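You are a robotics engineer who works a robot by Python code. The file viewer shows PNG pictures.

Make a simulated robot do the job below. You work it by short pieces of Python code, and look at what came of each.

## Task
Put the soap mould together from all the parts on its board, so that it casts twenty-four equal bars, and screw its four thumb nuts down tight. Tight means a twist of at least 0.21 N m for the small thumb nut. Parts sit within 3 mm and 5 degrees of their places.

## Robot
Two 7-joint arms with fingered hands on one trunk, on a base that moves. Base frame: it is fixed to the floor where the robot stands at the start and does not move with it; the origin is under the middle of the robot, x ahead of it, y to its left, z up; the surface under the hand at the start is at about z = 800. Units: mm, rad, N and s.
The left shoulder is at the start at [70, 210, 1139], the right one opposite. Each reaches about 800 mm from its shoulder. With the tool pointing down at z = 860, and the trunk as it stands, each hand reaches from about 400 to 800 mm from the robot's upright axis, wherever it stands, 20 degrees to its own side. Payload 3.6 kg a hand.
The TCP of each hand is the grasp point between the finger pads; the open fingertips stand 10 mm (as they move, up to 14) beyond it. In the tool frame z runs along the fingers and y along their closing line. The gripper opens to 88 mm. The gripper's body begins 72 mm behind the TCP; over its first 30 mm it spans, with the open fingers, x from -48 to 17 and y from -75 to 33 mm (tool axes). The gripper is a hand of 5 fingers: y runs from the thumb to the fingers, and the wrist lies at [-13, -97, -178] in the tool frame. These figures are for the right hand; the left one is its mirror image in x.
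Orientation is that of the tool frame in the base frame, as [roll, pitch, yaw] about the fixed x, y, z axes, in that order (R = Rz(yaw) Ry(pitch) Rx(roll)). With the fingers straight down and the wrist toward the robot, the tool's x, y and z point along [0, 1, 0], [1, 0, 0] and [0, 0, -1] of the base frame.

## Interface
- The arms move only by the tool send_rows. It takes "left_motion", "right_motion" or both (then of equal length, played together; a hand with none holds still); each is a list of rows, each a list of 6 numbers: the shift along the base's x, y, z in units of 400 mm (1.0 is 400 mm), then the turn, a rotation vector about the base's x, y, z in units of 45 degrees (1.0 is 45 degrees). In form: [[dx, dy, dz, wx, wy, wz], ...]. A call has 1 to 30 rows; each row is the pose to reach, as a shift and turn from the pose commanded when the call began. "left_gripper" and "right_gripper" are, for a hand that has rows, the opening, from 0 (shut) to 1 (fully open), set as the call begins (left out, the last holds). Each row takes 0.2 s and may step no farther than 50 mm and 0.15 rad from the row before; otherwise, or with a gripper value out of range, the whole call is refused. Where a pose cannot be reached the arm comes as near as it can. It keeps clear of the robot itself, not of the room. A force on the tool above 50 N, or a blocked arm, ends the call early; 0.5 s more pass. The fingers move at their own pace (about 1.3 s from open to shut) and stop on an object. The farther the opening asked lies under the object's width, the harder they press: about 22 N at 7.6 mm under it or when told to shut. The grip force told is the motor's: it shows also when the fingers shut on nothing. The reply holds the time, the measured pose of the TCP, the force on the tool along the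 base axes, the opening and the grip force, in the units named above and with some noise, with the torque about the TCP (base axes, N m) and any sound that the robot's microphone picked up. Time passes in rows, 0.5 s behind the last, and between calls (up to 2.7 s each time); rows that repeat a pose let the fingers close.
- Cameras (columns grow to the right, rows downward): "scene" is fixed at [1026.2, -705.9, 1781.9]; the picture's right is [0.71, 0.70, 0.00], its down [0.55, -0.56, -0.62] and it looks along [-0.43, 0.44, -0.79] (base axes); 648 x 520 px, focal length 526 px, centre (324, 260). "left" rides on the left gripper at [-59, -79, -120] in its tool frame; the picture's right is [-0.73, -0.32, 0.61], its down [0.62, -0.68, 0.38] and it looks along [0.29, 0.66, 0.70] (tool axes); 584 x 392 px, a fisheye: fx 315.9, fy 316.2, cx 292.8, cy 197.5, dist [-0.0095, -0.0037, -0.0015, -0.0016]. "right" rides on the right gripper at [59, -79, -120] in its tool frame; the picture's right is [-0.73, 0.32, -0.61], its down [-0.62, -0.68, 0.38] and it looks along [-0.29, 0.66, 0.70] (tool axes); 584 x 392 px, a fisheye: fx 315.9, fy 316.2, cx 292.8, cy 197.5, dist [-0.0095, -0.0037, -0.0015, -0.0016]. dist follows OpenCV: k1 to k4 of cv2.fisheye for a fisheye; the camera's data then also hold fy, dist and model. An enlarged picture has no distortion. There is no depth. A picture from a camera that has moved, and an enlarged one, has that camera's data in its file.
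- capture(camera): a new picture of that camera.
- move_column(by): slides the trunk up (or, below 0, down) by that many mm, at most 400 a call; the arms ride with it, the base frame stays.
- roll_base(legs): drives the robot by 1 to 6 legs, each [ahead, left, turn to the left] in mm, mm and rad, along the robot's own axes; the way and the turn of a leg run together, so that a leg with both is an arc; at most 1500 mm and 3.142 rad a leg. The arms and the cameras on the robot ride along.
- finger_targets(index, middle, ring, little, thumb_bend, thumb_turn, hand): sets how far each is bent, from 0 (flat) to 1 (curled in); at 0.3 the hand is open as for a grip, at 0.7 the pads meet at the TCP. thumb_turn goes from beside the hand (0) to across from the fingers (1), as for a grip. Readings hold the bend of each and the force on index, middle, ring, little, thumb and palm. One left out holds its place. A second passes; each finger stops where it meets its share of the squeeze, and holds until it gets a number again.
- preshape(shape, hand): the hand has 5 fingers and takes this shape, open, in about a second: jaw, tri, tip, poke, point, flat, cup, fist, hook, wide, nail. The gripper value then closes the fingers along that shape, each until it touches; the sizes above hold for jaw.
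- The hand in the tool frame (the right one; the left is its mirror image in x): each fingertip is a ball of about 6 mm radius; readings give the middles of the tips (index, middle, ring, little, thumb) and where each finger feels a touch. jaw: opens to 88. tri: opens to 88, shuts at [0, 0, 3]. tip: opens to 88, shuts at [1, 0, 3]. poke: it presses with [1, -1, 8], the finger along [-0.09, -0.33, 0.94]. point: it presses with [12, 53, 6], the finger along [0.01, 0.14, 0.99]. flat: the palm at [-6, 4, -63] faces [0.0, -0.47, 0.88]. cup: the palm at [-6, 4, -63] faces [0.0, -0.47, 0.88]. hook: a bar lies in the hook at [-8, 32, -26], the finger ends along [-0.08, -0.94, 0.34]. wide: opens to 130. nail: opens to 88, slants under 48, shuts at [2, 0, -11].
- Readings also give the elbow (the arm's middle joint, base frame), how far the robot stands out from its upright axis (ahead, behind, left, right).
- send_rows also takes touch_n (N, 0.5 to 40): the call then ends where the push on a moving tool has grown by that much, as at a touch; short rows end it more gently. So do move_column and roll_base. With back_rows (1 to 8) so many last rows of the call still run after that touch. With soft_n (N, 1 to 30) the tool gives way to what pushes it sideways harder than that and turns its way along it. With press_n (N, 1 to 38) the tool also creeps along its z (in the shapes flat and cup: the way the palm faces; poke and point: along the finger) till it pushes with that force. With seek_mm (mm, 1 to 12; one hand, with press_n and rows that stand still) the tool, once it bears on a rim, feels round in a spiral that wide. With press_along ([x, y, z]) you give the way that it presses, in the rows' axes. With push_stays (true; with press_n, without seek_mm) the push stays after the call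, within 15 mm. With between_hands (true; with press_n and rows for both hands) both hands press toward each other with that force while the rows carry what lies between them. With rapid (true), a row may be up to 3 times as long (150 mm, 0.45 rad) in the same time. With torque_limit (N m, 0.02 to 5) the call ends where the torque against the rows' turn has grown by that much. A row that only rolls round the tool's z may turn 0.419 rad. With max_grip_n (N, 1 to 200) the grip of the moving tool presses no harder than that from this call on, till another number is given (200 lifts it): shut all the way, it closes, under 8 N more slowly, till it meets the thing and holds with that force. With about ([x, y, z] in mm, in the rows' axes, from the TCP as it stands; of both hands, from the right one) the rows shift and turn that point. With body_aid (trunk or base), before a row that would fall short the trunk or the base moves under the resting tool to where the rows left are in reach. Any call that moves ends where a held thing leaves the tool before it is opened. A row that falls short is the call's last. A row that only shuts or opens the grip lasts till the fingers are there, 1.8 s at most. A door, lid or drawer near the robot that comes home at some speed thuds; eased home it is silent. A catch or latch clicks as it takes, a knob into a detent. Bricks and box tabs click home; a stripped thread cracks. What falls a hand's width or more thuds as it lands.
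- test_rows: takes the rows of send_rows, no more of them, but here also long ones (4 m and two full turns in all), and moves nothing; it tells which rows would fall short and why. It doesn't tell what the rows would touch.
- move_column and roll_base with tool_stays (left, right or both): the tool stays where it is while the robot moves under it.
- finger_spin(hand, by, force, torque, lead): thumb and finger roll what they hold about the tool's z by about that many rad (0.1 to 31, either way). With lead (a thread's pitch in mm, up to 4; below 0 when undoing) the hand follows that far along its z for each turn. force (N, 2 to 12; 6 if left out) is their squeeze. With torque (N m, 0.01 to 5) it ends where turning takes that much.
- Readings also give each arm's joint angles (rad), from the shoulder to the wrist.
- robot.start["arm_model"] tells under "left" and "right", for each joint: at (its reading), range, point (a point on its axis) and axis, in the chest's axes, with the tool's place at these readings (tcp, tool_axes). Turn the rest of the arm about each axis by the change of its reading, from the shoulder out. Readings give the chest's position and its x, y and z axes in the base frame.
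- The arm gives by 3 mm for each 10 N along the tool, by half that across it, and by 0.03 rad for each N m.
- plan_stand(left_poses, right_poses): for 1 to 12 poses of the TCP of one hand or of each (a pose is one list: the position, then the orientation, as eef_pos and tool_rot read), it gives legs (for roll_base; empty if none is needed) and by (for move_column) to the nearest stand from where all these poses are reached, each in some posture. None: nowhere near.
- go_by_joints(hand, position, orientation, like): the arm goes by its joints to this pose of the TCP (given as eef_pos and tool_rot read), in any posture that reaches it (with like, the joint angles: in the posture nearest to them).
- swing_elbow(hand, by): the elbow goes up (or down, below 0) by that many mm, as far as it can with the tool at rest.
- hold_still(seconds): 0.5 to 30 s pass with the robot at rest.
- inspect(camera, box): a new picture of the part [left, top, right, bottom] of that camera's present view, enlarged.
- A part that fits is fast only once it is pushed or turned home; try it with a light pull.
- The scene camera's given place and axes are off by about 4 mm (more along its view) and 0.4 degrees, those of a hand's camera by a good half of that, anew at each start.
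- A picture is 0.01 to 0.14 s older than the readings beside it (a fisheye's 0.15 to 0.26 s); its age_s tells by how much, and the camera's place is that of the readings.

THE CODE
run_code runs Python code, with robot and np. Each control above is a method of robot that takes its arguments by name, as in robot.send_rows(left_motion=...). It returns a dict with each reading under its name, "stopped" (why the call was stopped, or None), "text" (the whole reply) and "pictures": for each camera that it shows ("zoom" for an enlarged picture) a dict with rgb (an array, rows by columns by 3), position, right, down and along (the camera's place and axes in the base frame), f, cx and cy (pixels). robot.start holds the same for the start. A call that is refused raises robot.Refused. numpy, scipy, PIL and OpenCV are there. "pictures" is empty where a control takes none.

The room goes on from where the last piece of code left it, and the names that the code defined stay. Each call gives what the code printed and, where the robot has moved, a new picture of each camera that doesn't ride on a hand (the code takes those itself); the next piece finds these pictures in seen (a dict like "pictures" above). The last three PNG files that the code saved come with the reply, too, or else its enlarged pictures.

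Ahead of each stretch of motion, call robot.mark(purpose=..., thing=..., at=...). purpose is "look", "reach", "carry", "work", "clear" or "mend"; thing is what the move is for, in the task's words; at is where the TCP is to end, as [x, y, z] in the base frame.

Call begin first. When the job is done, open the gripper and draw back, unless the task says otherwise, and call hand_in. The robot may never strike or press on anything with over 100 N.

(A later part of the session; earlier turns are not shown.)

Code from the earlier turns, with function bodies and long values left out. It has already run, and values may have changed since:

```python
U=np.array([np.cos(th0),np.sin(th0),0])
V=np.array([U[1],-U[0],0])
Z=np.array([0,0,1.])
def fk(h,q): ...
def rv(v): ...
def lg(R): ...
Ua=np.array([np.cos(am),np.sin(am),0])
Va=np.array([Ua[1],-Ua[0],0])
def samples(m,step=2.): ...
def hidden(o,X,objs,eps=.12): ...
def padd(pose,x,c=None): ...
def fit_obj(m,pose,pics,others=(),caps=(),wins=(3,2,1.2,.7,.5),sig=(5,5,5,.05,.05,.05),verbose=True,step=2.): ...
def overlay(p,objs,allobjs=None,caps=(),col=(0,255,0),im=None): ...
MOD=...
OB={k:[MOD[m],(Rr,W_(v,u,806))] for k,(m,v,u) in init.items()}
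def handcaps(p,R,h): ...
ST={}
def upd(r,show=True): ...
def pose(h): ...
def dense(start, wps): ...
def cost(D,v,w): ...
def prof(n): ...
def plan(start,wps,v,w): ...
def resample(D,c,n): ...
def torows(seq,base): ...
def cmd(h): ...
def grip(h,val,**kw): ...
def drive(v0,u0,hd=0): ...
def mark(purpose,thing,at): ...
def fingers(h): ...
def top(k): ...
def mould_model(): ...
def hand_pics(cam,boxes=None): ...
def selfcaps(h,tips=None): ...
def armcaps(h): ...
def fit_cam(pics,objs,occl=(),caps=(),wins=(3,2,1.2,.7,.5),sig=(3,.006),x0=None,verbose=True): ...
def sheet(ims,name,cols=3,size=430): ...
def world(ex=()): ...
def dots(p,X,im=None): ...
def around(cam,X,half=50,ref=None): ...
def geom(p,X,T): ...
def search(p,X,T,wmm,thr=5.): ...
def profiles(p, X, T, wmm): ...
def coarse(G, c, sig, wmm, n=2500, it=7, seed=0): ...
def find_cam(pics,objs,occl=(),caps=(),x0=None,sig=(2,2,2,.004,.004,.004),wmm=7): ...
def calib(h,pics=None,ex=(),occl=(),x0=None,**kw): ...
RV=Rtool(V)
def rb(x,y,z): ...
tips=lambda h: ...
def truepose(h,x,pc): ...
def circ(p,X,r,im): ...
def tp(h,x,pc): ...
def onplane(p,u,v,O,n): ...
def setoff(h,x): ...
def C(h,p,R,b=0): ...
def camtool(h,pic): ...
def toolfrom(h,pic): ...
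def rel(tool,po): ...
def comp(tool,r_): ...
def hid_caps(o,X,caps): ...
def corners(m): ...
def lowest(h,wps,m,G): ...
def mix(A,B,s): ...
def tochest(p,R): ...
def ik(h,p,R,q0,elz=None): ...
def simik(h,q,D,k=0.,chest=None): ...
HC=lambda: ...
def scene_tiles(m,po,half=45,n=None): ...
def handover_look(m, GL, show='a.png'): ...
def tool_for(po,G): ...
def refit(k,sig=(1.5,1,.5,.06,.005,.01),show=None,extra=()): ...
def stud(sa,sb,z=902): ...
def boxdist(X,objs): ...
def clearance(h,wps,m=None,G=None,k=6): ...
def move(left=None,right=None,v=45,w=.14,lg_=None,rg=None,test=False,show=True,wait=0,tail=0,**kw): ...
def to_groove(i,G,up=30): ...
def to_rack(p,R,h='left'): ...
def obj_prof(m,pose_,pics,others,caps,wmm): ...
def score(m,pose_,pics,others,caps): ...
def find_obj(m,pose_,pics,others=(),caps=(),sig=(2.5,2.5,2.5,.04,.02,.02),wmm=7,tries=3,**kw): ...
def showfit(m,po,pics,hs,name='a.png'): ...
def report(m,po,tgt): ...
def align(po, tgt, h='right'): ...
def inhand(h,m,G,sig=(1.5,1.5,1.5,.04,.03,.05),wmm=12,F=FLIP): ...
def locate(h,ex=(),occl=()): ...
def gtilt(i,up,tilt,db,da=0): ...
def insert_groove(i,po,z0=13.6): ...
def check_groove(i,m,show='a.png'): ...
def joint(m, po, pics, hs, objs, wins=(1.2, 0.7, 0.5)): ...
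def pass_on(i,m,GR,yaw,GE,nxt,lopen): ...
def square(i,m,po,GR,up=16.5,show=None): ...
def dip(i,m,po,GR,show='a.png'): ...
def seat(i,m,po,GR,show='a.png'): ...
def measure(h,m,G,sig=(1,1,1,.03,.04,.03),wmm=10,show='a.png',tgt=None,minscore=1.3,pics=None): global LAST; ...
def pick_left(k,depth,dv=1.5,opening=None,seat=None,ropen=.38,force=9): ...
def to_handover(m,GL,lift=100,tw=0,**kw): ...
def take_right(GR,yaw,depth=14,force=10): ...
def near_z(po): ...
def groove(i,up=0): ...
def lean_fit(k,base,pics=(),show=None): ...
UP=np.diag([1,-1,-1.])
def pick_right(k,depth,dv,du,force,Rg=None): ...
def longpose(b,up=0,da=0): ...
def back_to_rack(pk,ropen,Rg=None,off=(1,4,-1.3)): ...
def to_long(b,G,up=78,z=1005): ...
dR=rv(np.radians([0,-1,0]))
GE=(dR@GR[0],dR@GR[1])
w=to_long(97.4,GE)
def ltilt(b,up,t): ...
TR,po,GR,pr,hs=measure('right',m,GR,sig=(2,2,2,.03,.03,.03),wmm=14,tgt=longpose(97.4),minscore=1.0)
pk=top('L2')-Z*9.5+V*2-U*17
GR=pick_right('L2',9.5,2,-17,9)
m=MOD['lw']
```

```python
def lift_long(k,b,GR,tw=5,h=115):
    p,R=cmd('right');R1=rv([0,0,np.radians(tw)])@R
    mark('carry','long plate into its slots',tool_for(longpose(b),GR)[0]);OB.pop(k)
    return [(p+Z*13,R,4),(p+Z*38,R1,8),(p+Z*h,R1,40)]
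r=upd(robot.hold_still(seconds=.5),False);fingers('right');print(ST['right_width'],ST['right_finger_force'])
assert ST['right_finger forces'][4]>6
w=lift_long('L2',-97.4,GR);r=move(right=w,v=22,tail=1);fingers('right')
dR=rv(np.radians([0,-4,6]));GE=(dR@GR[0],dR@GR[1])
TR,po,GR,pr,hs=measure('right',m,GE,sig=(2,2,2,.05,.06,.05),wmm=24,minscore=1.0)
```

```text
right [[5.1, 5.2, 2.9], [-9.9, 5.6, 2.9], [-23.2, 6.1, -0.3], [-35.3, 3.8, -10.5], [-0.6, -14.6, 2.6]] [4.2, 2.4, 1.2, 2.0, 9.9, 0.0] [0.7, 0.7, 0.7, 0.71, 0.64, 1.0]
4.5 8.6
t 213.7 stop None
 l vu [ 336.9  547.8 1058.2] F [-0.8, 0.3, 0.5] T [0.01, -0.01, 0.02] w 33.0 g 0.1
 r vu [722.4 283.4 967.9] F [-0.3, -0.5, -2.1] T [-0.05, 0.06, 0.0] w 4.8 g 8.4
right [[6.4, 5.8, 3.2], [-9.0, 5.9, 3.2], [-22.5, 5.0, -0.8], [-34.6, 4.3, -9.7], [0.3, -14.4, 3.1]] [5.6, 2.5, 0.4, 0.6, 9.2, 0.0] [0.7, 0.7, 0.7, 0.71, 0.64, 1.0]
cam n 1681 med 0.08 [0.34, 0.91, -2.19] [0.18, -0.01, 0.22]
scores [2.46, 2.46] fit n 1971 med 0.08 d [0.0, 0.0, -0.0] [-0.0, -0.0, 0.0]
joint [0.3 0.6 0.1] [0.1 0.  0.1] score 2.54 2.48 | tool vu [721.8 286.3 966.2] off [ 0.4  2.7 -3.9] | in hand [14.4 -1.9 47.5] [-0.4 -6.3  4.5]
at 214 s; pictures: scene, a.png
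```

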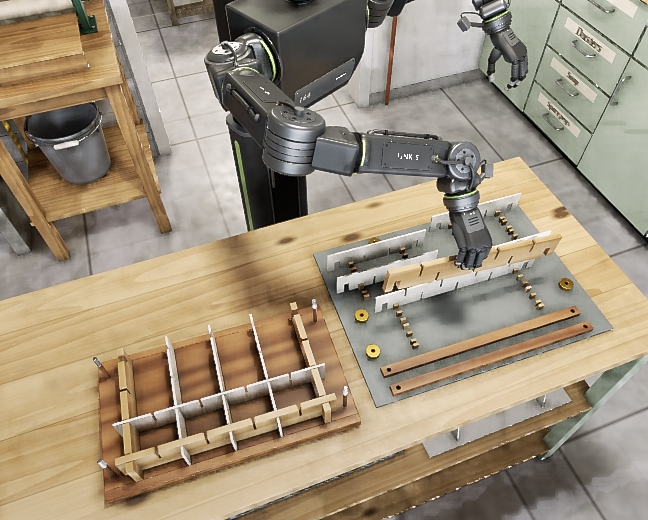

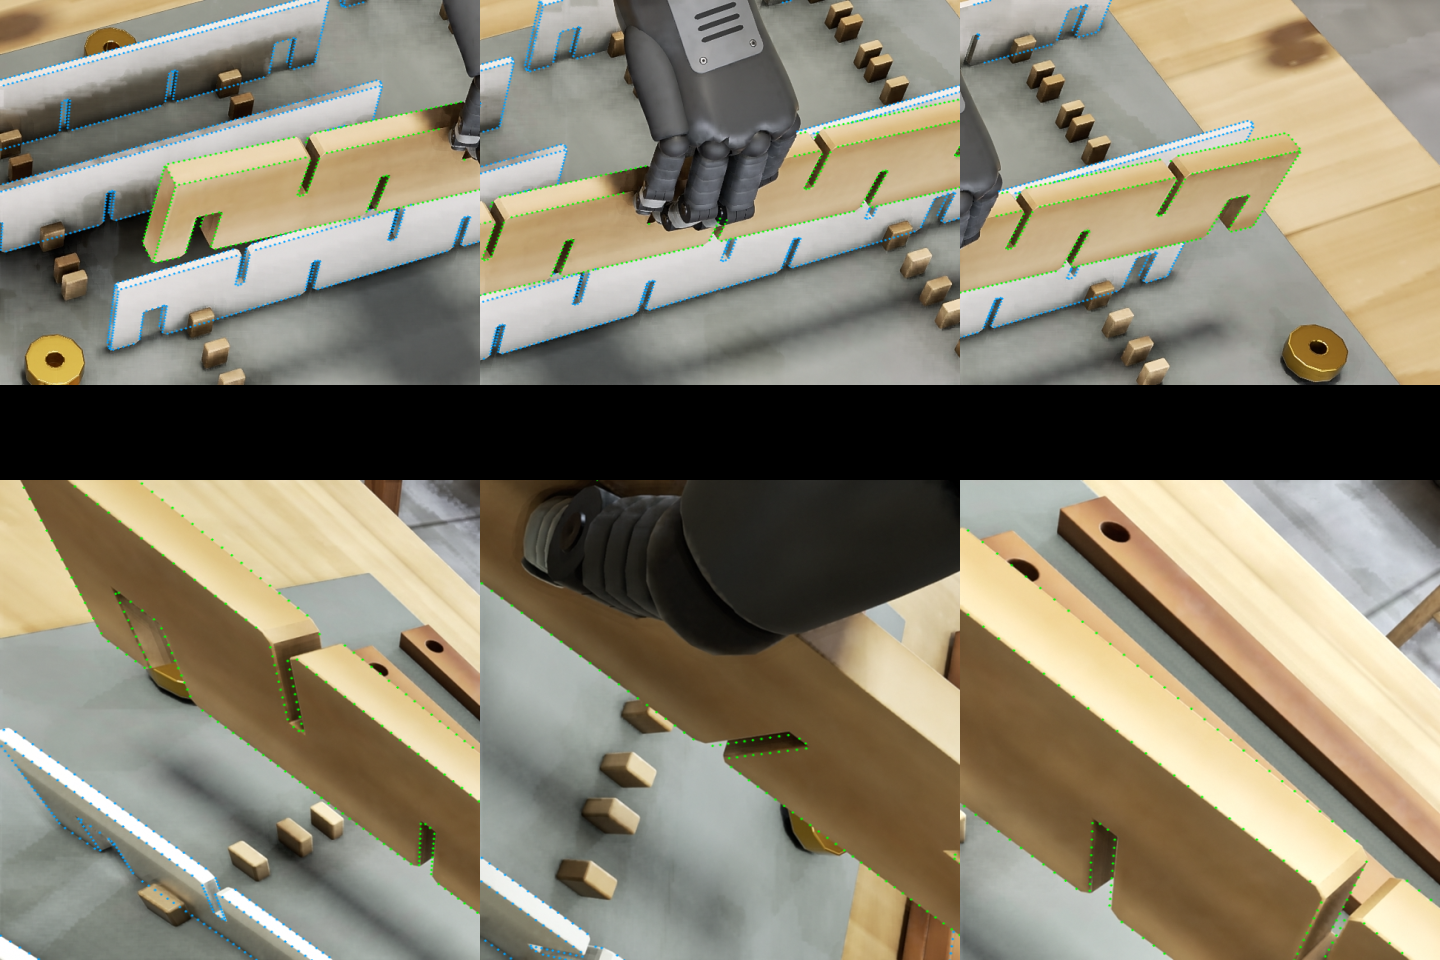

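```python
dR=rv(np.radians([0,-1.5,0]));GE=(dR@GR[0],dR@GR[1]);b=-97.4
w=to_long(b,GE,up=76,z=1000);print(clearance('right',w,m,GE,6))
assert move(right=w,test=True)
r=move(right=w,v=40,tail=1);print(ST['right_joint angles']);fingers('right')
TR,po,GR,pr,hs=measure('right',m,GE,sig=(2,2,2,.04,.04,.04),wmm=20,tgt=longpose(b),minscore=1.0)
```

```text
[44, 47, 49, 52, 55, 58, 61, 65, 59, 58, 56, 55, 53, 52, 51, 51, 51, 51, 52, 51, 47, 42, 35, 28, 24, 21, 18, 16, 15, 14]
15 rows: ['every row is in reach']
t 217.8 stop None
 l vu [ 337.   546.7 1060.8] F [-1.0, 0.4, -0.3] T [-0.02, -0.03, -0.04] w 33.0 g 0.0
 r vu [ 672.8 -253.9  945.3] F [-0.4, 0.4, -1.1] T [0.0, -0.03, 0.0] w 4.3 g 9.0
[2.089, 2.089, -1.988, 1.89, 1.3, -1.025, 0.298]
right [[6.4, 5.8, 3.2], [-9.3, 5.4, 2.4], [-22.5, 5.0, -0.8], [-35.4, 4.7, -10.0], [0.3, -14.4, 3.1]] [5.4, 3.3, 0.7, 0.2, 9.6, 0.0] [0.7, 0.7, 0.7, 0.71, 0.64, 1.0]
cam n 2525 med 0.12 [-1.18, -0.23, -3.12] [-0.22, -0.23, 0.13]
scores [1.99, 1.99] fit n 1693 med 0.07 d [0.0, -0.01, -0.0] [-0.0, -0.0, 0.0]
joint [-0.1  0.2  0. ] [-0.   0.1 -0.1] score 1.66 2.37 | tool vu [ 672.7 -252.9  942.5] off [-0.  -1.  -3.5] | in hand [10.  -2.9 49.2] [ -0.1 -10.9   3.2]
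lower corners off (a,b,z): [-3.42, 5.22, 84.0] [-4.15, -6.54, 62.44] rot [-0.44, -3.17, 1.74]
at 218 s; pictures: scene, a.png
```

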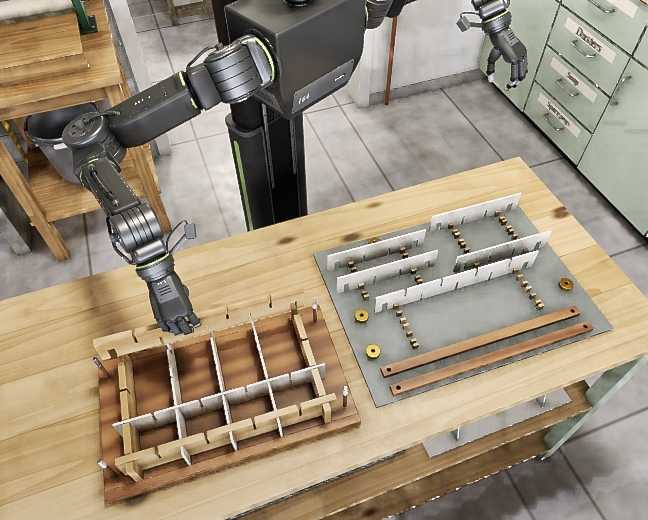

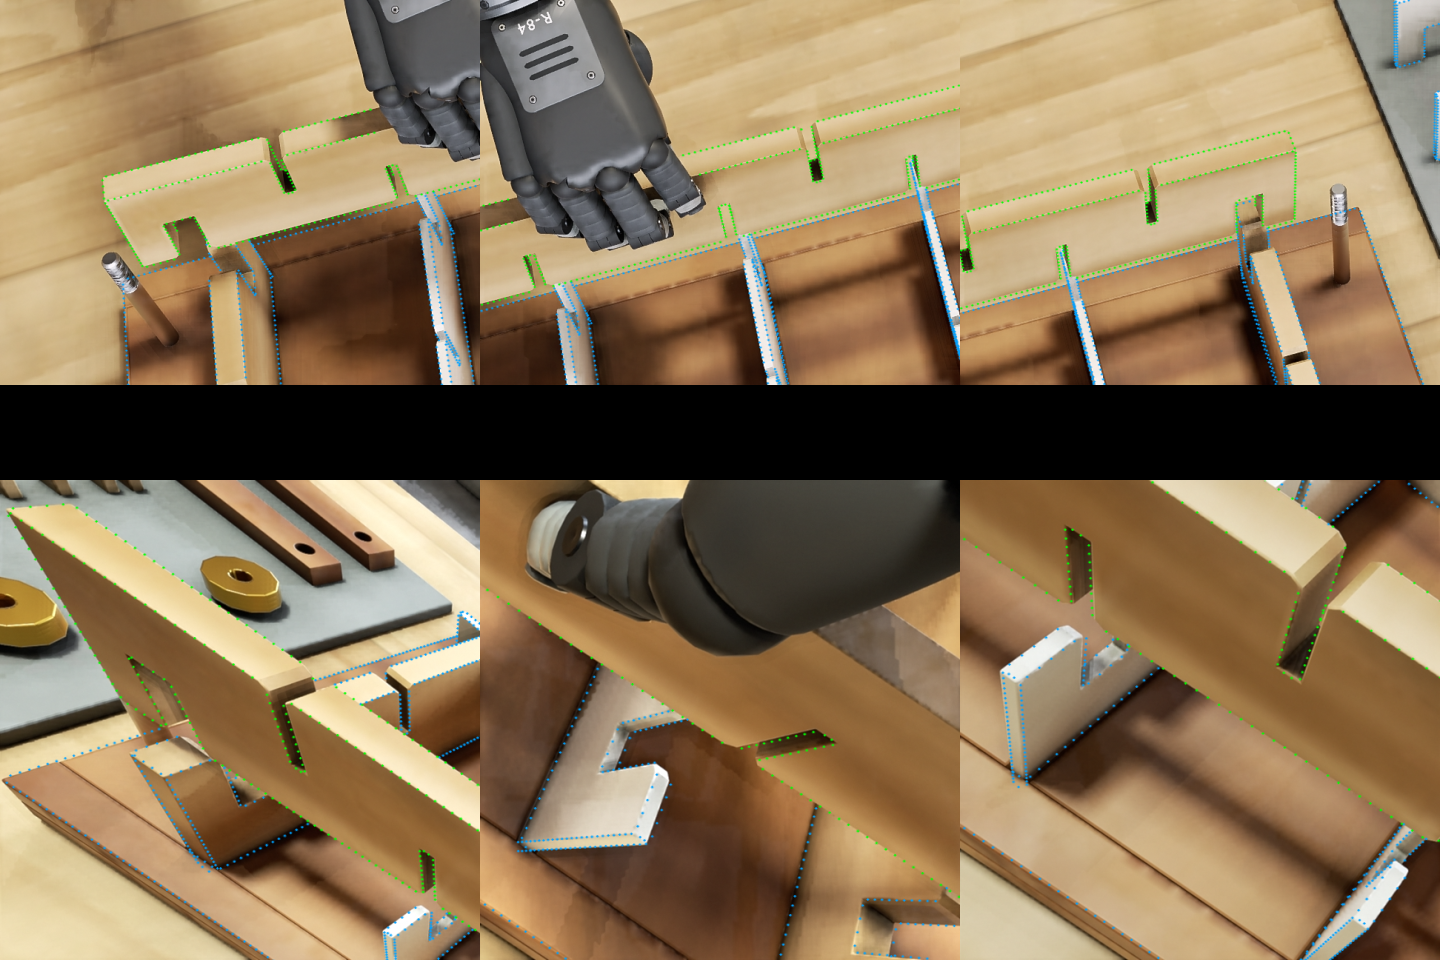

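```python
def lead(b,up,t):
    # tilt about the grip, ahead of the sag
    R,p=longpose(b,up);c=p+Z*48-Ua*18;dR=rv(np.radians(t)*Va);return dR@R,dR@(p-c)+c
r=move(right=[align(po,lead(b,65,1.2))],v=8,w=.04,show=False)
TR,po,GR,pr,hs=measure('right',m,GR,sig=(2,2,2,.03,.03,.03),wmm=16,tgt=longpose(b),minscore=1.0,show=None)
r=move(right=[align(po,lead(b,62,.6)),align(po,lead(b,60,.7)),align(po,lead(b,34,1.))],v=4.5,w=.02,touch_n=6);fingers('right')
TR,po,GR,pr,hs=measure('right',m,GR,sig=(2,2,2,.03,.03,.03),wmm=16,tgt=longpose(b),minscore=1.0)
```

```text
cam n 2496 med 0.11 [-1.32, -1.29, -3.99] [-0.11, -0.33, 0.18]
scores [1.93, 1.84, 1.84] fit n 1555 med 0.08 d [-0.13, 0.08, -0.1] [0.23, 0.32, 0.04]
joint [0.1 0.4 0.6] [ 0.3 -0.3  0.1] score 2.01 2.07 | tool vu [ 672.9 -251.8  932.5] off [-0.3 -0.8 -4.3] | in hand [10.5 -3.2 49. ] [  0.1 -11.1   3.3]
lower corners off (a,b,z): [1.49, -1.16, 61.67] [1.42, -0.77, 68.13] rot [0.57, 0.95, -0.05]
t 221.9 stop None
 l vu [ 337.   546.7 1060.8] F [-0.2, -0.2, 0.1] T [-0.01, 0.01, -0.02] w 33.0 g 0.0
 r vu [ 673.7 -249.8  905.4] F [-0.3, 0.2, -2.0] T [-0.03, 0.01, -0.01] w 5.4 g 9.2
right [[5.8, 5.2, 3.2], [-8.5, 5.2, 3.2], [-22.5, 5.0, -0.8], [-35.4, 5.0, -10.4], [0.3, -14.4, 3.1]] [5.2, 3.8, 0.6, 0.1, 9.6, 0.1] [0.7, 0.7, 0.7, 0.71, 0.63, 1.0]
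cam n 2134 med 0.11 [-0.78, -0.48, -1.81] [-0.15, -0.33, 0.15]
scores [2.25, 2.25] fit n 1682 med 0.10 d [-0.0, 0.0, -0.0] [0.0, 0.0, -0.0]
joint [ 1.  -0.1  1.4] [ 0.1 -0.1  0.6] score 2.04 2.65 | tool vu [ 673.6 -250.6  903.5] off [ 0.7  0.8 -2.7] | in hand [ 8.6 -3.3 49.5] [  0.3 -13.3   3.4]
lower corners off (a,b,z): [0.91, -0.23, 39.11] [0.84, 0.6, 30.99] rot [0.09, -1.19, -0.12]
at 222 s; pictures: scene, a.png
```

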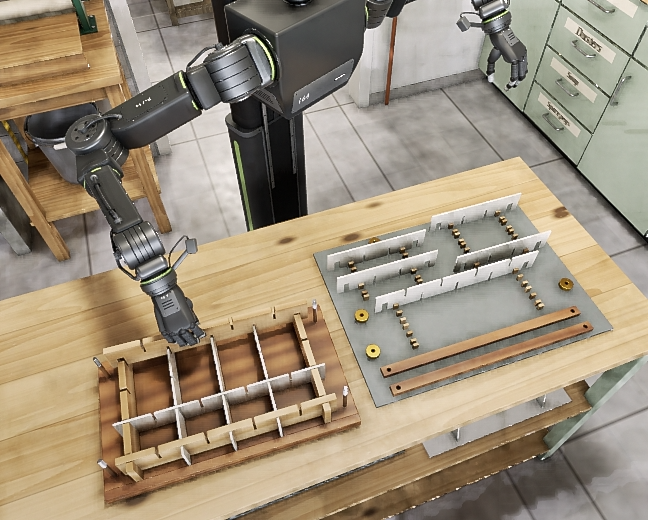

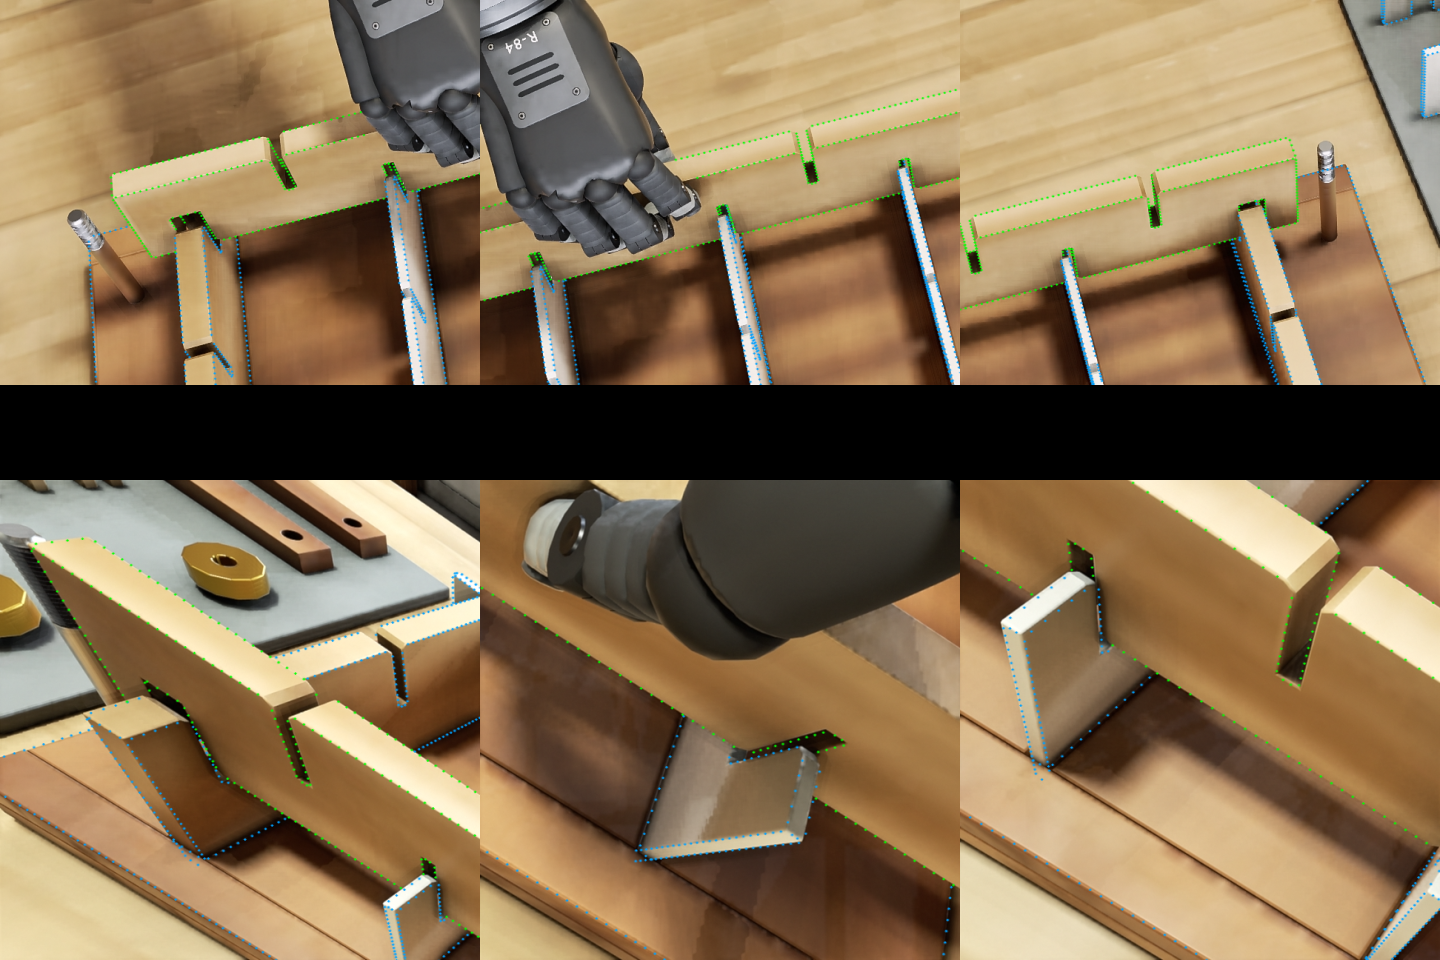

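```python
r=move(right=[align(po,lead(b,32,.1)),align(po,lead(b,24,.1)),align(po,lead(b,-1.5,.1))],v=4.2,w=.014,touch_n=7);fingers('right')
TR,po,GR,pr,hs=measure('right',m,GR,sig=(2,2,2,.03,.03,.03),wmm=14,tgt=longpose(b),minscore=1.0)
```

```text
t 224.7 stop None
 l vu [ 336.1  548.2 1061.1] F [-0.5, 0.4, -0.2] T [-0.02, 0.02, -0.01] w 33.0 g 0.0
 r vu [ 672.4 -252.7  870.6] F [-0.4, -0.3, 4.3] T [-0.03, 0.01, 0.02] w 5.5 g 8.9
right [[5.8, 5.2, 3.2], [-9.3, 5.5, 3.1], [-22.5, 5.0, -0.8], [-35.4, 5.0, -10.4], [0.3, -14.4, 3.1]] [6.0, 3.5, 0.7, 0.2, 10.3, 0.0] [0.7, 0.7, 0.7, 0.71, 0.63, 1.0]
cam n 1761 med 0.09 [-0.2, 0.44, -3.59] [-0.22, -0.26, 0.29]
scores [2.11, 2.12] fit n 1444 med 0.07 d [-0.01, -0.02, -0.0] [-0.0, -0.0, 0.0]
joint [ 0.3 -0.1  0.5] [-0.1  0.   0.2] score 1.80 2.58 | tool vu [ 673.8 -252.6  867.8] off [ 1.   0.4 -1.5] | in hand [ 8.3 -3.5 48.6] [  0.3 -13.6   3.3]
lower corners off (a,b,z): [-0.51, 0.19, 0.77] [-0.51, 0.14, 0.38] rot [0.02, -0.06, 0.01]
at 225 s; pictures: scene, a.png
```

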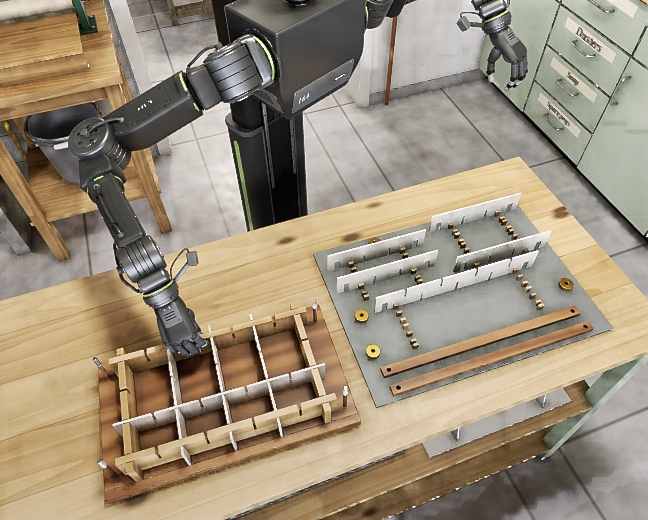

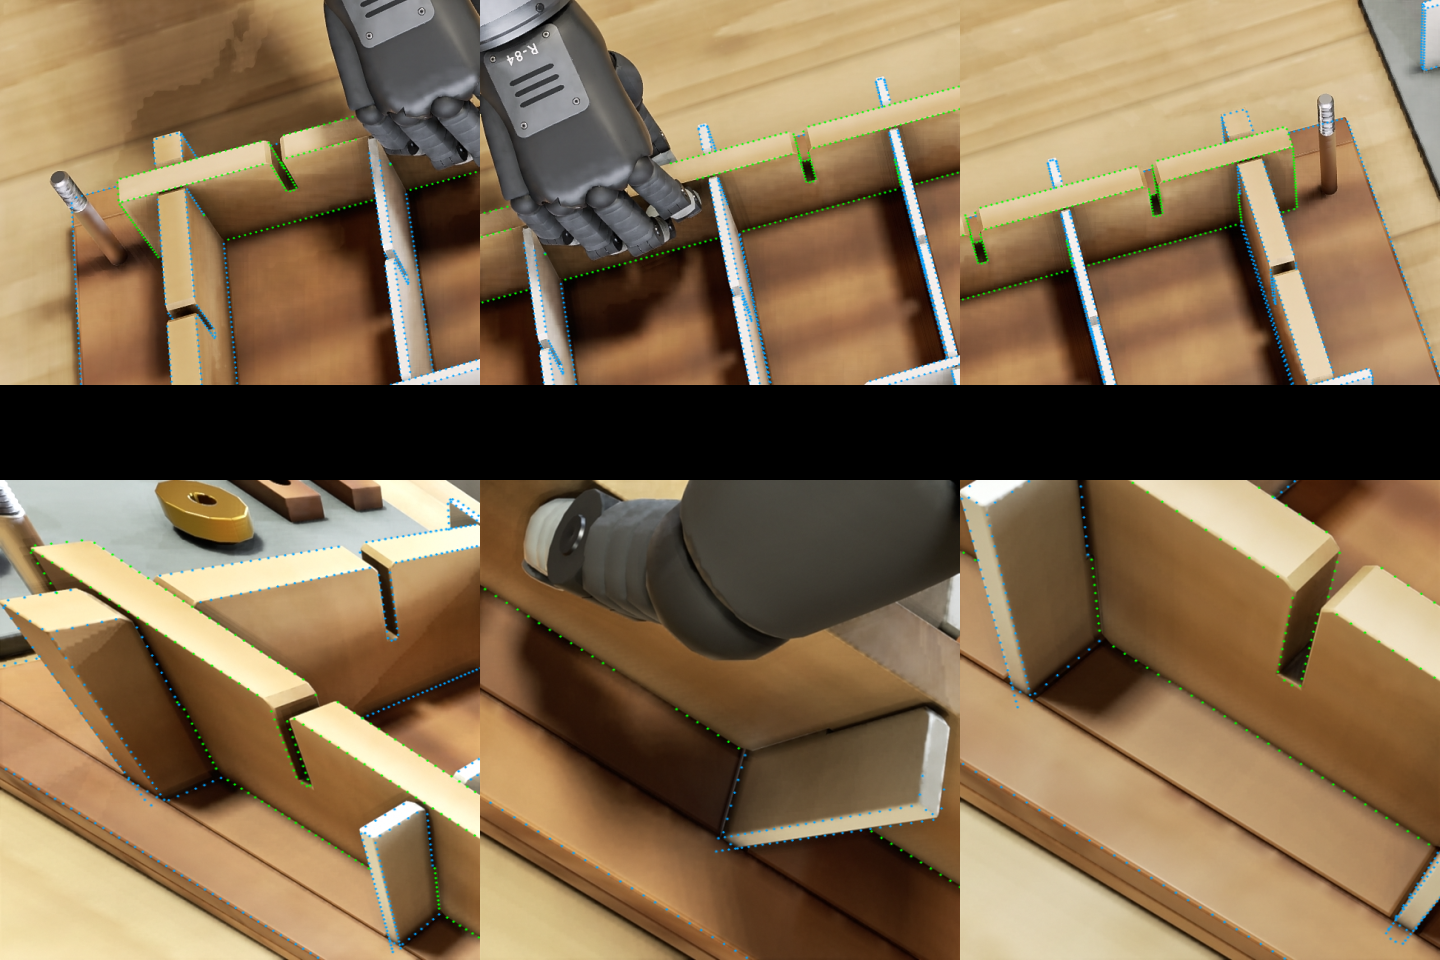

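```python
OB['M0']=[m,longpose(b,0,-.3)]
def pick_right(k,depth,dv,du,force,Rg=None):
    Rg=RV if Rg is None else Rg
    pk=top(k)-Z*depth+V*dv+U*du
    r=move(right=[C('right',pk+Z*17,Rg,6),C('right',pk,Rg)],v=9,show=False);print(ST['right_force'],ST['right_finger forces'])
    r=upd(robot.send_rows(right_motion=[[0]*6]*2,right_gripper=0,max_grip_n=force));fingers('right')
    TR,pr=locate('right',ex=[k],occl=[tuple(OB[k])]);refit(k,extra=pr);G=rel(TR,OB[k][1]);print(G[1],np.degrees(lg(G[0]@UP)));return G
pk=top('L1')-Z*10+V*2-U*17.5
mark('reach','second thin long divider',pk)
TR,pr=back_to_rack(pk,.22,off=(1,3.8,-2.8))
GR=pick_right('L1',10,2,-17.5,8);m=MOD['lp'];b=-31.1
```

```text
[4, 4, 6, 10, 18, 37, 49, 52, 53, 39, 37, 76, 70, 58, 44, 36, 28, 21]
16 rows: ['every row is in reach']
t 231.2 stop None
 l vu [ 335.7  547.7 1060.7] F [0.6, -1.0, 0.8] T [-0.02, 0.03, -0.01] w 33.0 g 0.0
 r vu [688.6 285.1 879.4] F [0.0, -0.3, -0.3] T [0.01, 0.02, 0.01] w 20.9 g 0.0
[1.669, 0.342, -2.061, 1.511, 1.002, -1.216, 1.855]
right [[4.9, 16.2, 2.8], [-9.7, 14.6, 3.3], [-22.8, 16.4, 0.2], [-35.4, 17.9, -10.7], [1.0, -17.9, 2.2]] [0.1, 0.0, 0.0, 0.0, 0.0, 0.0] [0.62, 0.62, 0.61, 0.61, 0.61, 1.0]
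cam n 1458 med 0.09 [0.45, 3.44, -1.59] [0.05, 0.18, 0.27]
right true vu [686.6 288.9 878.2] off [ 0.6  4.1 -2.6] [0.1 0.1 0.8]
[-0.1, 1.0, 0.5] [0.1, 0.0, 0.0, 0.0, 0.1, 0.0]
t 234.7 stop None
 l vu [ 335.4  547.7 1060.7] F [0.3, 0.0, -0.2] T [0.0, 0.01, -0.02] w 33.0 g 0.0
 r vu [688.3 284.7 852.9] F [-2.0, 0.3, 0.1] T [-0.03, 0.02, 0.1] w 1.4 g 8.1
right [[4.9, 4.1, 2.0], [-8.8, 3.7, 3.1], [-22.6, 6.2, 0.1], [-36.2, 3.9, -9.8], [0.7, -8.4, 3.1]] [2.5, 2.4, 0.0, 2.8, 8.6, 0.0] [0.71, 0.71, 0.7, 0.71, 0.69, 1.0]
cam n 556 med 0.05 [1.42, 2.21, -2.36] [0.25, 0.36, 0.21]
right true vu [687.8 288.  849.5] off [ 0.9  3.1 -5. ] [0.3 0.6 0.6]
scores [2.37, 2.37] fit n 2112 med 0.07 d [0.0, 0.01, -0.0] [0.0, 0.0, -0.0]
L1 foot [684.7 306.4 805.1] top [685.9 306.3 861. ] rot [ 0.5  0.8 -0. ]
[18.5 -2.7 44.4] [ 0.6  0.2 -0.2]
at 235 s; pictures: scene, 1474_zoom.png, 1475_zoom.png, 1476_zoom.png
```

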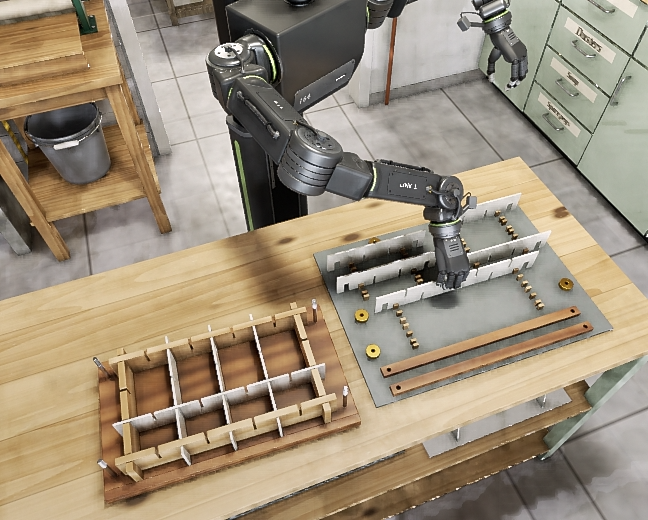

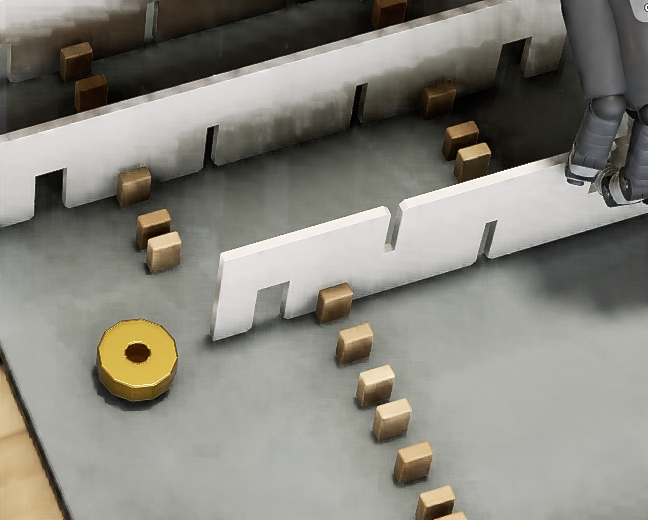

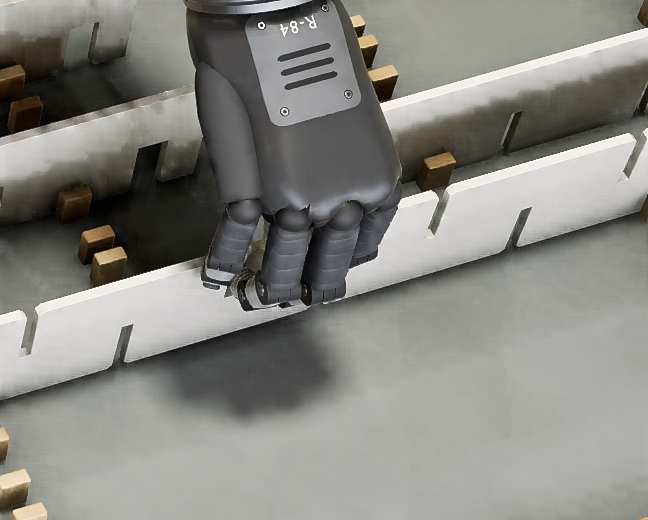

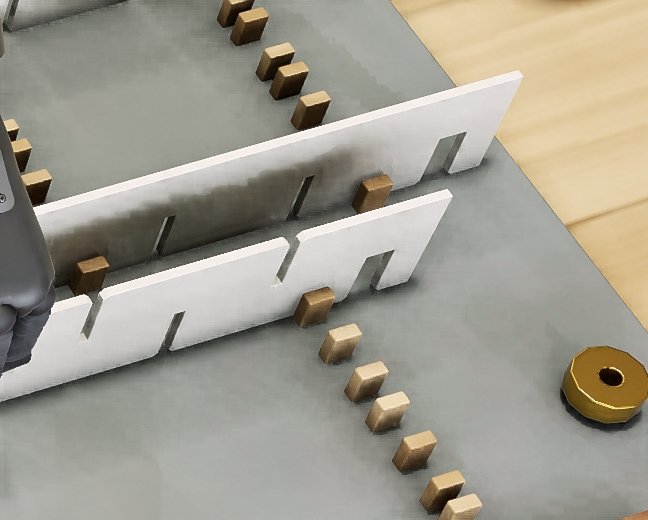

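```python
assert ST['right_finger forces'][4]>5
w=lift_long('L1',b,GR,h=125);dR=rv(np.radians([1.5,-5.5,6]));GE=(dR@GR[0],dR@GR[1]+[0,1,.5])
t=tool_for(longpose(b,84),GE);t=(t[0]-[.3,-.5,-3],t[1]);p=w[-1][0]
w+=[(np.r_[(p[:2]*.6+t[0][:2]*.4),1000],t[1],100),(np.r_[t[0][:2]+Ua[:2]*30,995],t[1],45),t]
print(clearance('right',w,m,GE,12))
assert move(right=w,test=True)
r=move(right=w,v=36,tail=1);print(ST['right_joint angles']);fingers('right')
TR,po,GR,pr,hs=measure('right',m,GE,sig=(2,2,2,.05,.05,.05),wmm=24,tgt=longpose(b),minscore=1.0)
```

```text
[43, 43, 43, 43, 43, 43, 43, 42, 42, 41, 41, 40, 40, 41, 45, 52, 67, 78, 78, 64, 55, 54, 59, 64, 67, 70, 72, 68, 56, 47, 41, 34]
17 rows: ['every row is in reach']
t 240.2 stop None
 l vu [ 336.1  547.1 1060.7] F [0.5, 0.0, 0.4] T [-0.03, -0.03, -0.02] w 33.0 g 0.0
 r vu [ 737.5 -251.   951.2] F [0.5, -0.4, -0.5] T [0.03, 0.01, 0.01] w 0.3 g 7.8
[2.159, 1.894, -2.1, 1.689, 1.314, -0.93, 0.269]
right [[5.3, 6.2, 3.2], [-8.8, 3.7, 3.1], [-22.6, 6.2, 0.1], [-34.9, 1.7, -11.2], [0.1, -6.4, 2.7]] [3.6, 3.5, 0.0, 0.0, 7.0, 0.1] [0.7, 0.71, 0.7, 0.72, 0.7, 1.0]
cam n 2371 med 0.12 [-2.14, -1.45, -3.13] [-0.11, -0.61, 0.19]
scores [2.56, 2.56] fit n 1673 med 0.09 d [0.01, 0.01, -0.01] [0.0, -0.0, 0.0]
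joint [0.7 0.5 0.8] [-0.  -0.1  0.5] score 2.97 2.44 | tool vu [ 736.9 -252.3  949.1] off [-1.2 -0.9 -2.1] | in hand [13.6  1.7 47. ] [ 0.3 -7.   8.8]
lower corners off (a,b,z): [0.15, -5.28, 86.84] [-0.34, 11.5, 76.03] rot [-2.22, -1.64, -2.44]
at 240 s; pictures: scene, a.png
```

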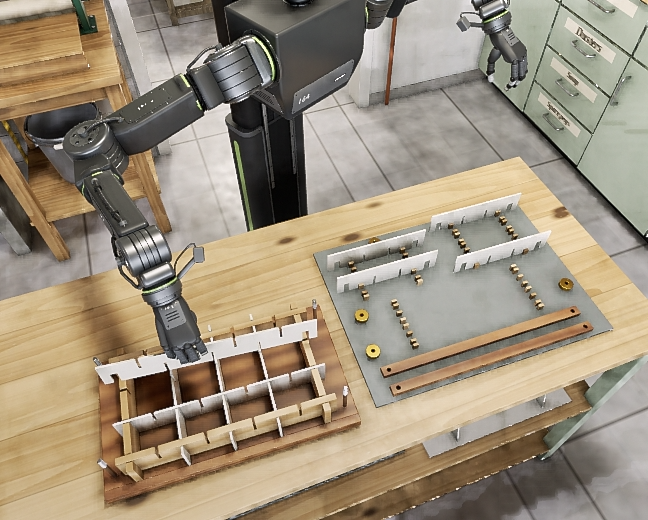

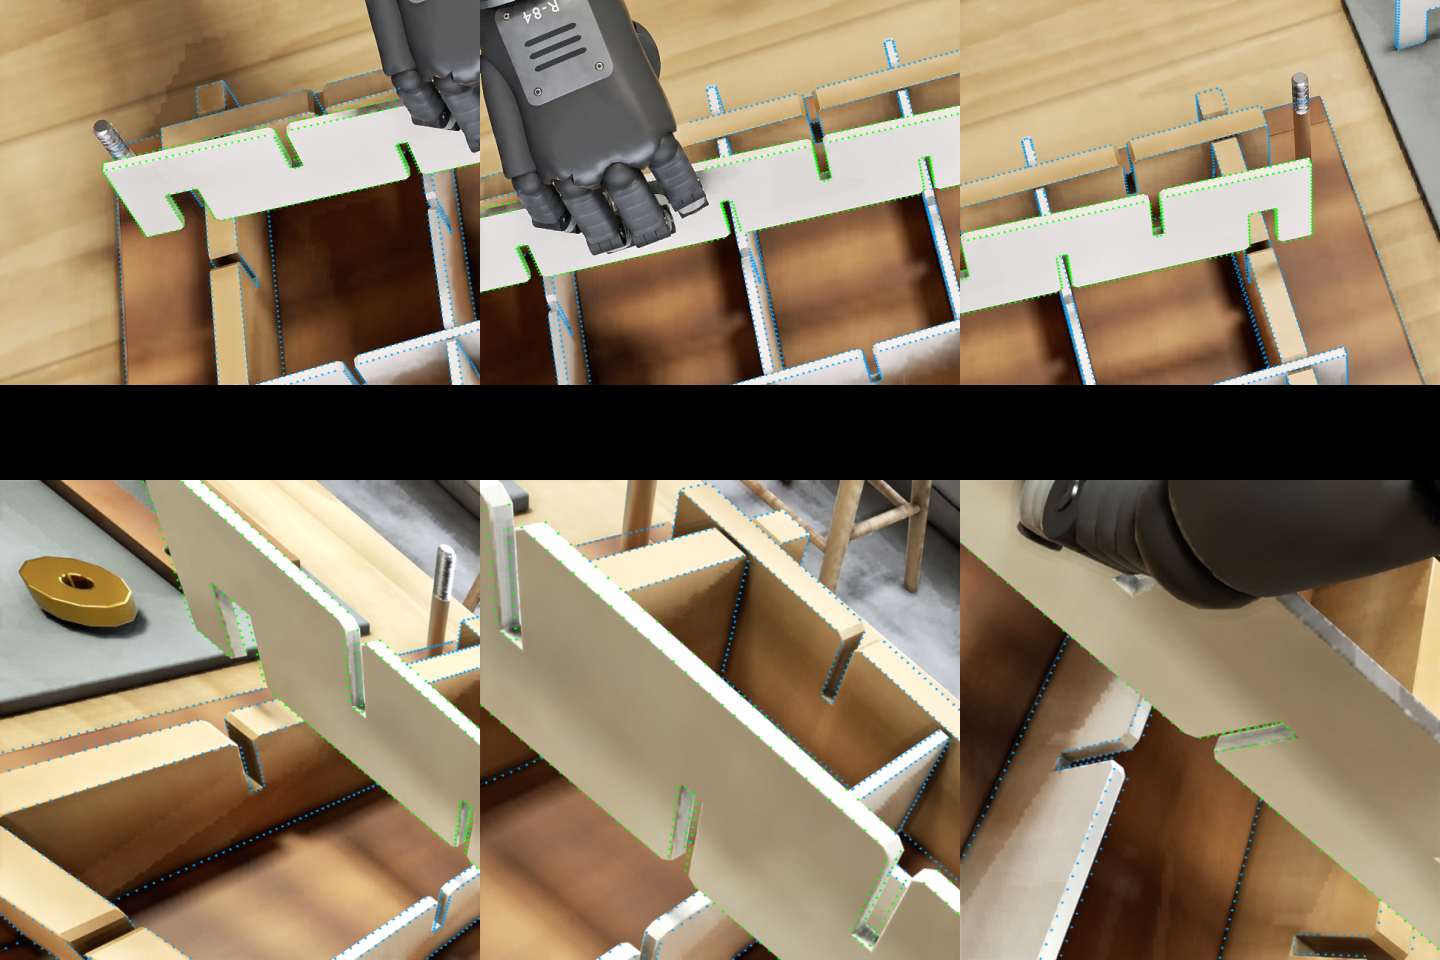

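```python
r=move(right=[align(po,lead(b,64,.3))],v=9,w=.04,show=False)
TR,po,GR,pr,hs=measure('right',m,GR,sig=(2,2,2,.03,.03,.03),wmm=16,tgt=longpose(b),minscore=1.0,show=None)
r=move(right=[align(po,lead(b,61,.1)),align(po,lead(b,59.5,.1)),align(po,lead(b,34,.2))],v=4.5,w=.02,touch_n=6);fingers('right')
TR,po,GR,pr,hs=measure('right',m,GR,sig=(2,2,2,.03,.03,.03),wmm=16,tgt=longpose(b),minscore=1.0)
```

```text
cam n 2785 med 0.12 [-0.53, -0.06, -3.6] [-0.4, -0.6, -0.1]
scores [2.77, 2.77] fit n 1912 med 0.08 d [-0.0, -0.0, -0.0] [-0.0, -0.0, -0.0]
joint [0.3 0.  0.4] [ 0.  -0.   0.1] score 3.00 2.61 | tool vu [ 736.1 -252.3  933. ] off [-0.8  0.3 -0.3] | in hand [12.9  1.8 47.3] [ 0.4 -7.2  8.8]
lower corners off (a,b,z): [0.98, -0.52, 64.82] [0.98, 0.67, 66.4] rot [-0.11, 0.23, -0.18]
t 243.6 stop None
 l vu [ 336.1  547.1 1060.7] F [-0.4, 1.2, 0.2] T [0.0, -0.01, 0.01] w 33.0 g 0.1
 r vu [ 736.1 -254.   903.9] F [0.0, 0.0, -1.0] T [0.02, 0.01, -0.01] w 0.3 g 7.9
right [[5.3, 5.7, 4.2], [-8.8, 3.7, 3.1], [-22.6, 6.2, 0.1], [-34.9, 1.7, -11.2], [0.7, -6.5, 3.2]] [3.3, 3.3, 0.0, 0.0, 6.7, 0.0] [0.7, 0.71, 0.7, 0.72, 0.7, 1.0]
cam n 2292 med 0.10 [-1.4, 0.25, -3.16] [-0.15, -0.38, 0.2]
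scores [2.73, 2.73] fit n 1709 med 0.09 d [-0.0, -0.0, 0.0] [-0.0, 0.0, -0.0]
joint [ 0.2 -0.   0.3] [0. 0. 0.] score 2.73 2.78 | tool vu [ 735.9 -253.4  901.4] off [ 0.1  0.7 -2.5] | in hand [12.4  1.1 47.7] [ 2.  -7.5  9.8]
lower corners off (a,b,z): [-0.63, -4.18, 34.01] [-0.68, 2.26, 33.16] rot [1.79, -0.11, -0.95]
at 244 s; pictures: scene, a.png
```

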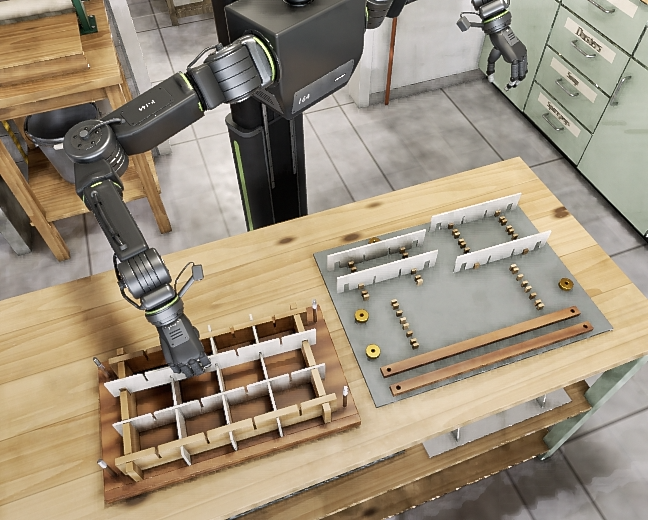

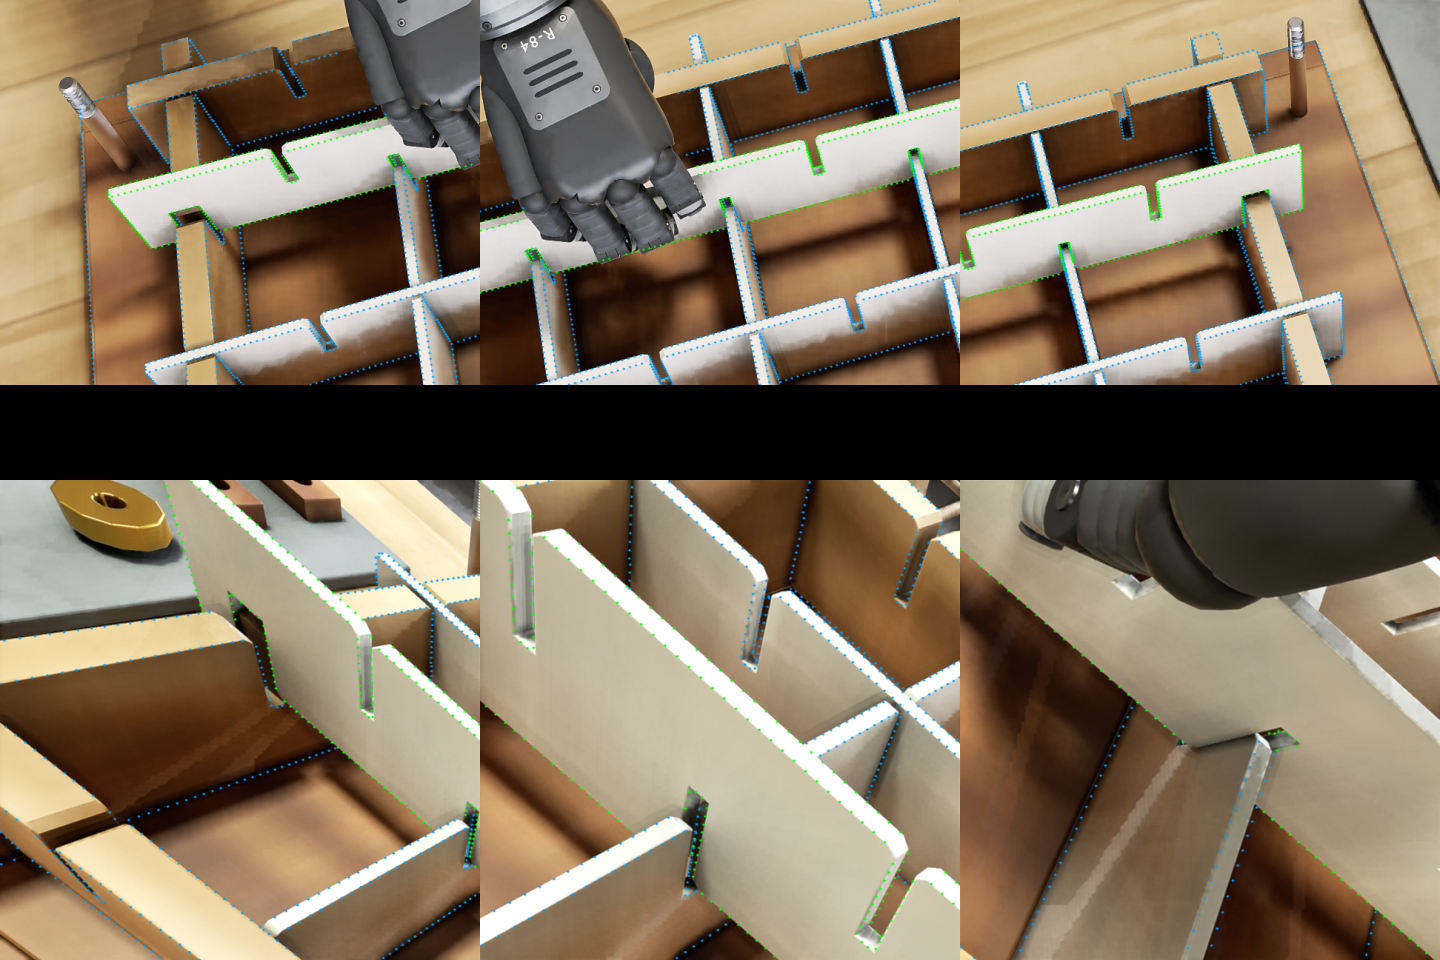

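```python
r=move(right=[align(po,lead(b,33,0)),align(po,lead(b,31.5,0)),align(po,lead(b,24,0)),align(po,lead(b,-1.5,0))],v=4,w=.012,touch_n=7);fingers('right')
TR,po,GR,pr,hs=measure('right',m,GR,sig=(2,2,2,.03,.03,.03),wmm=14,tgt=longpose(b),minscore=1.0)
```

```text
t 246.7 stop None
 l vu [ 335.8  547.1 1061. ] F [-0.3, 0.3, 0.6] T [-0.01, 0.03, -0.02] w 33.0 g 0.0
 r vu [ 735.8 -251.8  870.5] F [-0.1, -0.6, 0.2] T [-0.02, -0.03, 0.0] w 0.4 g 7.7
right [[4.7, 6.2, 2.5], [-8.8, 3.7, 3.1], [-22.6, 6.2, 0.1], [-34.9, 1.7, -11.2], [0.7, -6.5, 3.2]] [4.0, 3.3, 0.0, 0.1, 7.2, 0.0] [0.7, 0.71, 0.7, 0.72, 0.7, 1.0]
cam n 1745 med 0.10 [-1.26, -0.12, -4.33] [-0.1, -0.59, 0.22]
scores [2.36, 2.36] fit n 1463 med 0.06 d [-0.0, 0.0, 0.0] [0.0, 0.0, 0.0]
joint [-0. -0. -0.] [-0.  0. -0.] score 2.29 2.47 | tool vu [ 736.2 -252.3  867.4] off [ 0.7  0.9 -1.4] | in hand [12.3  0.5 46.9] [ 1.8 -7.5  9.8]
lower corners off (a,b,z): [0.21, -0.16, 0.37] [0.21, -0.15, 0.38] rot [-0.17, 0.0, -0.0]
at 247 s; pictures: scene, a.png
```

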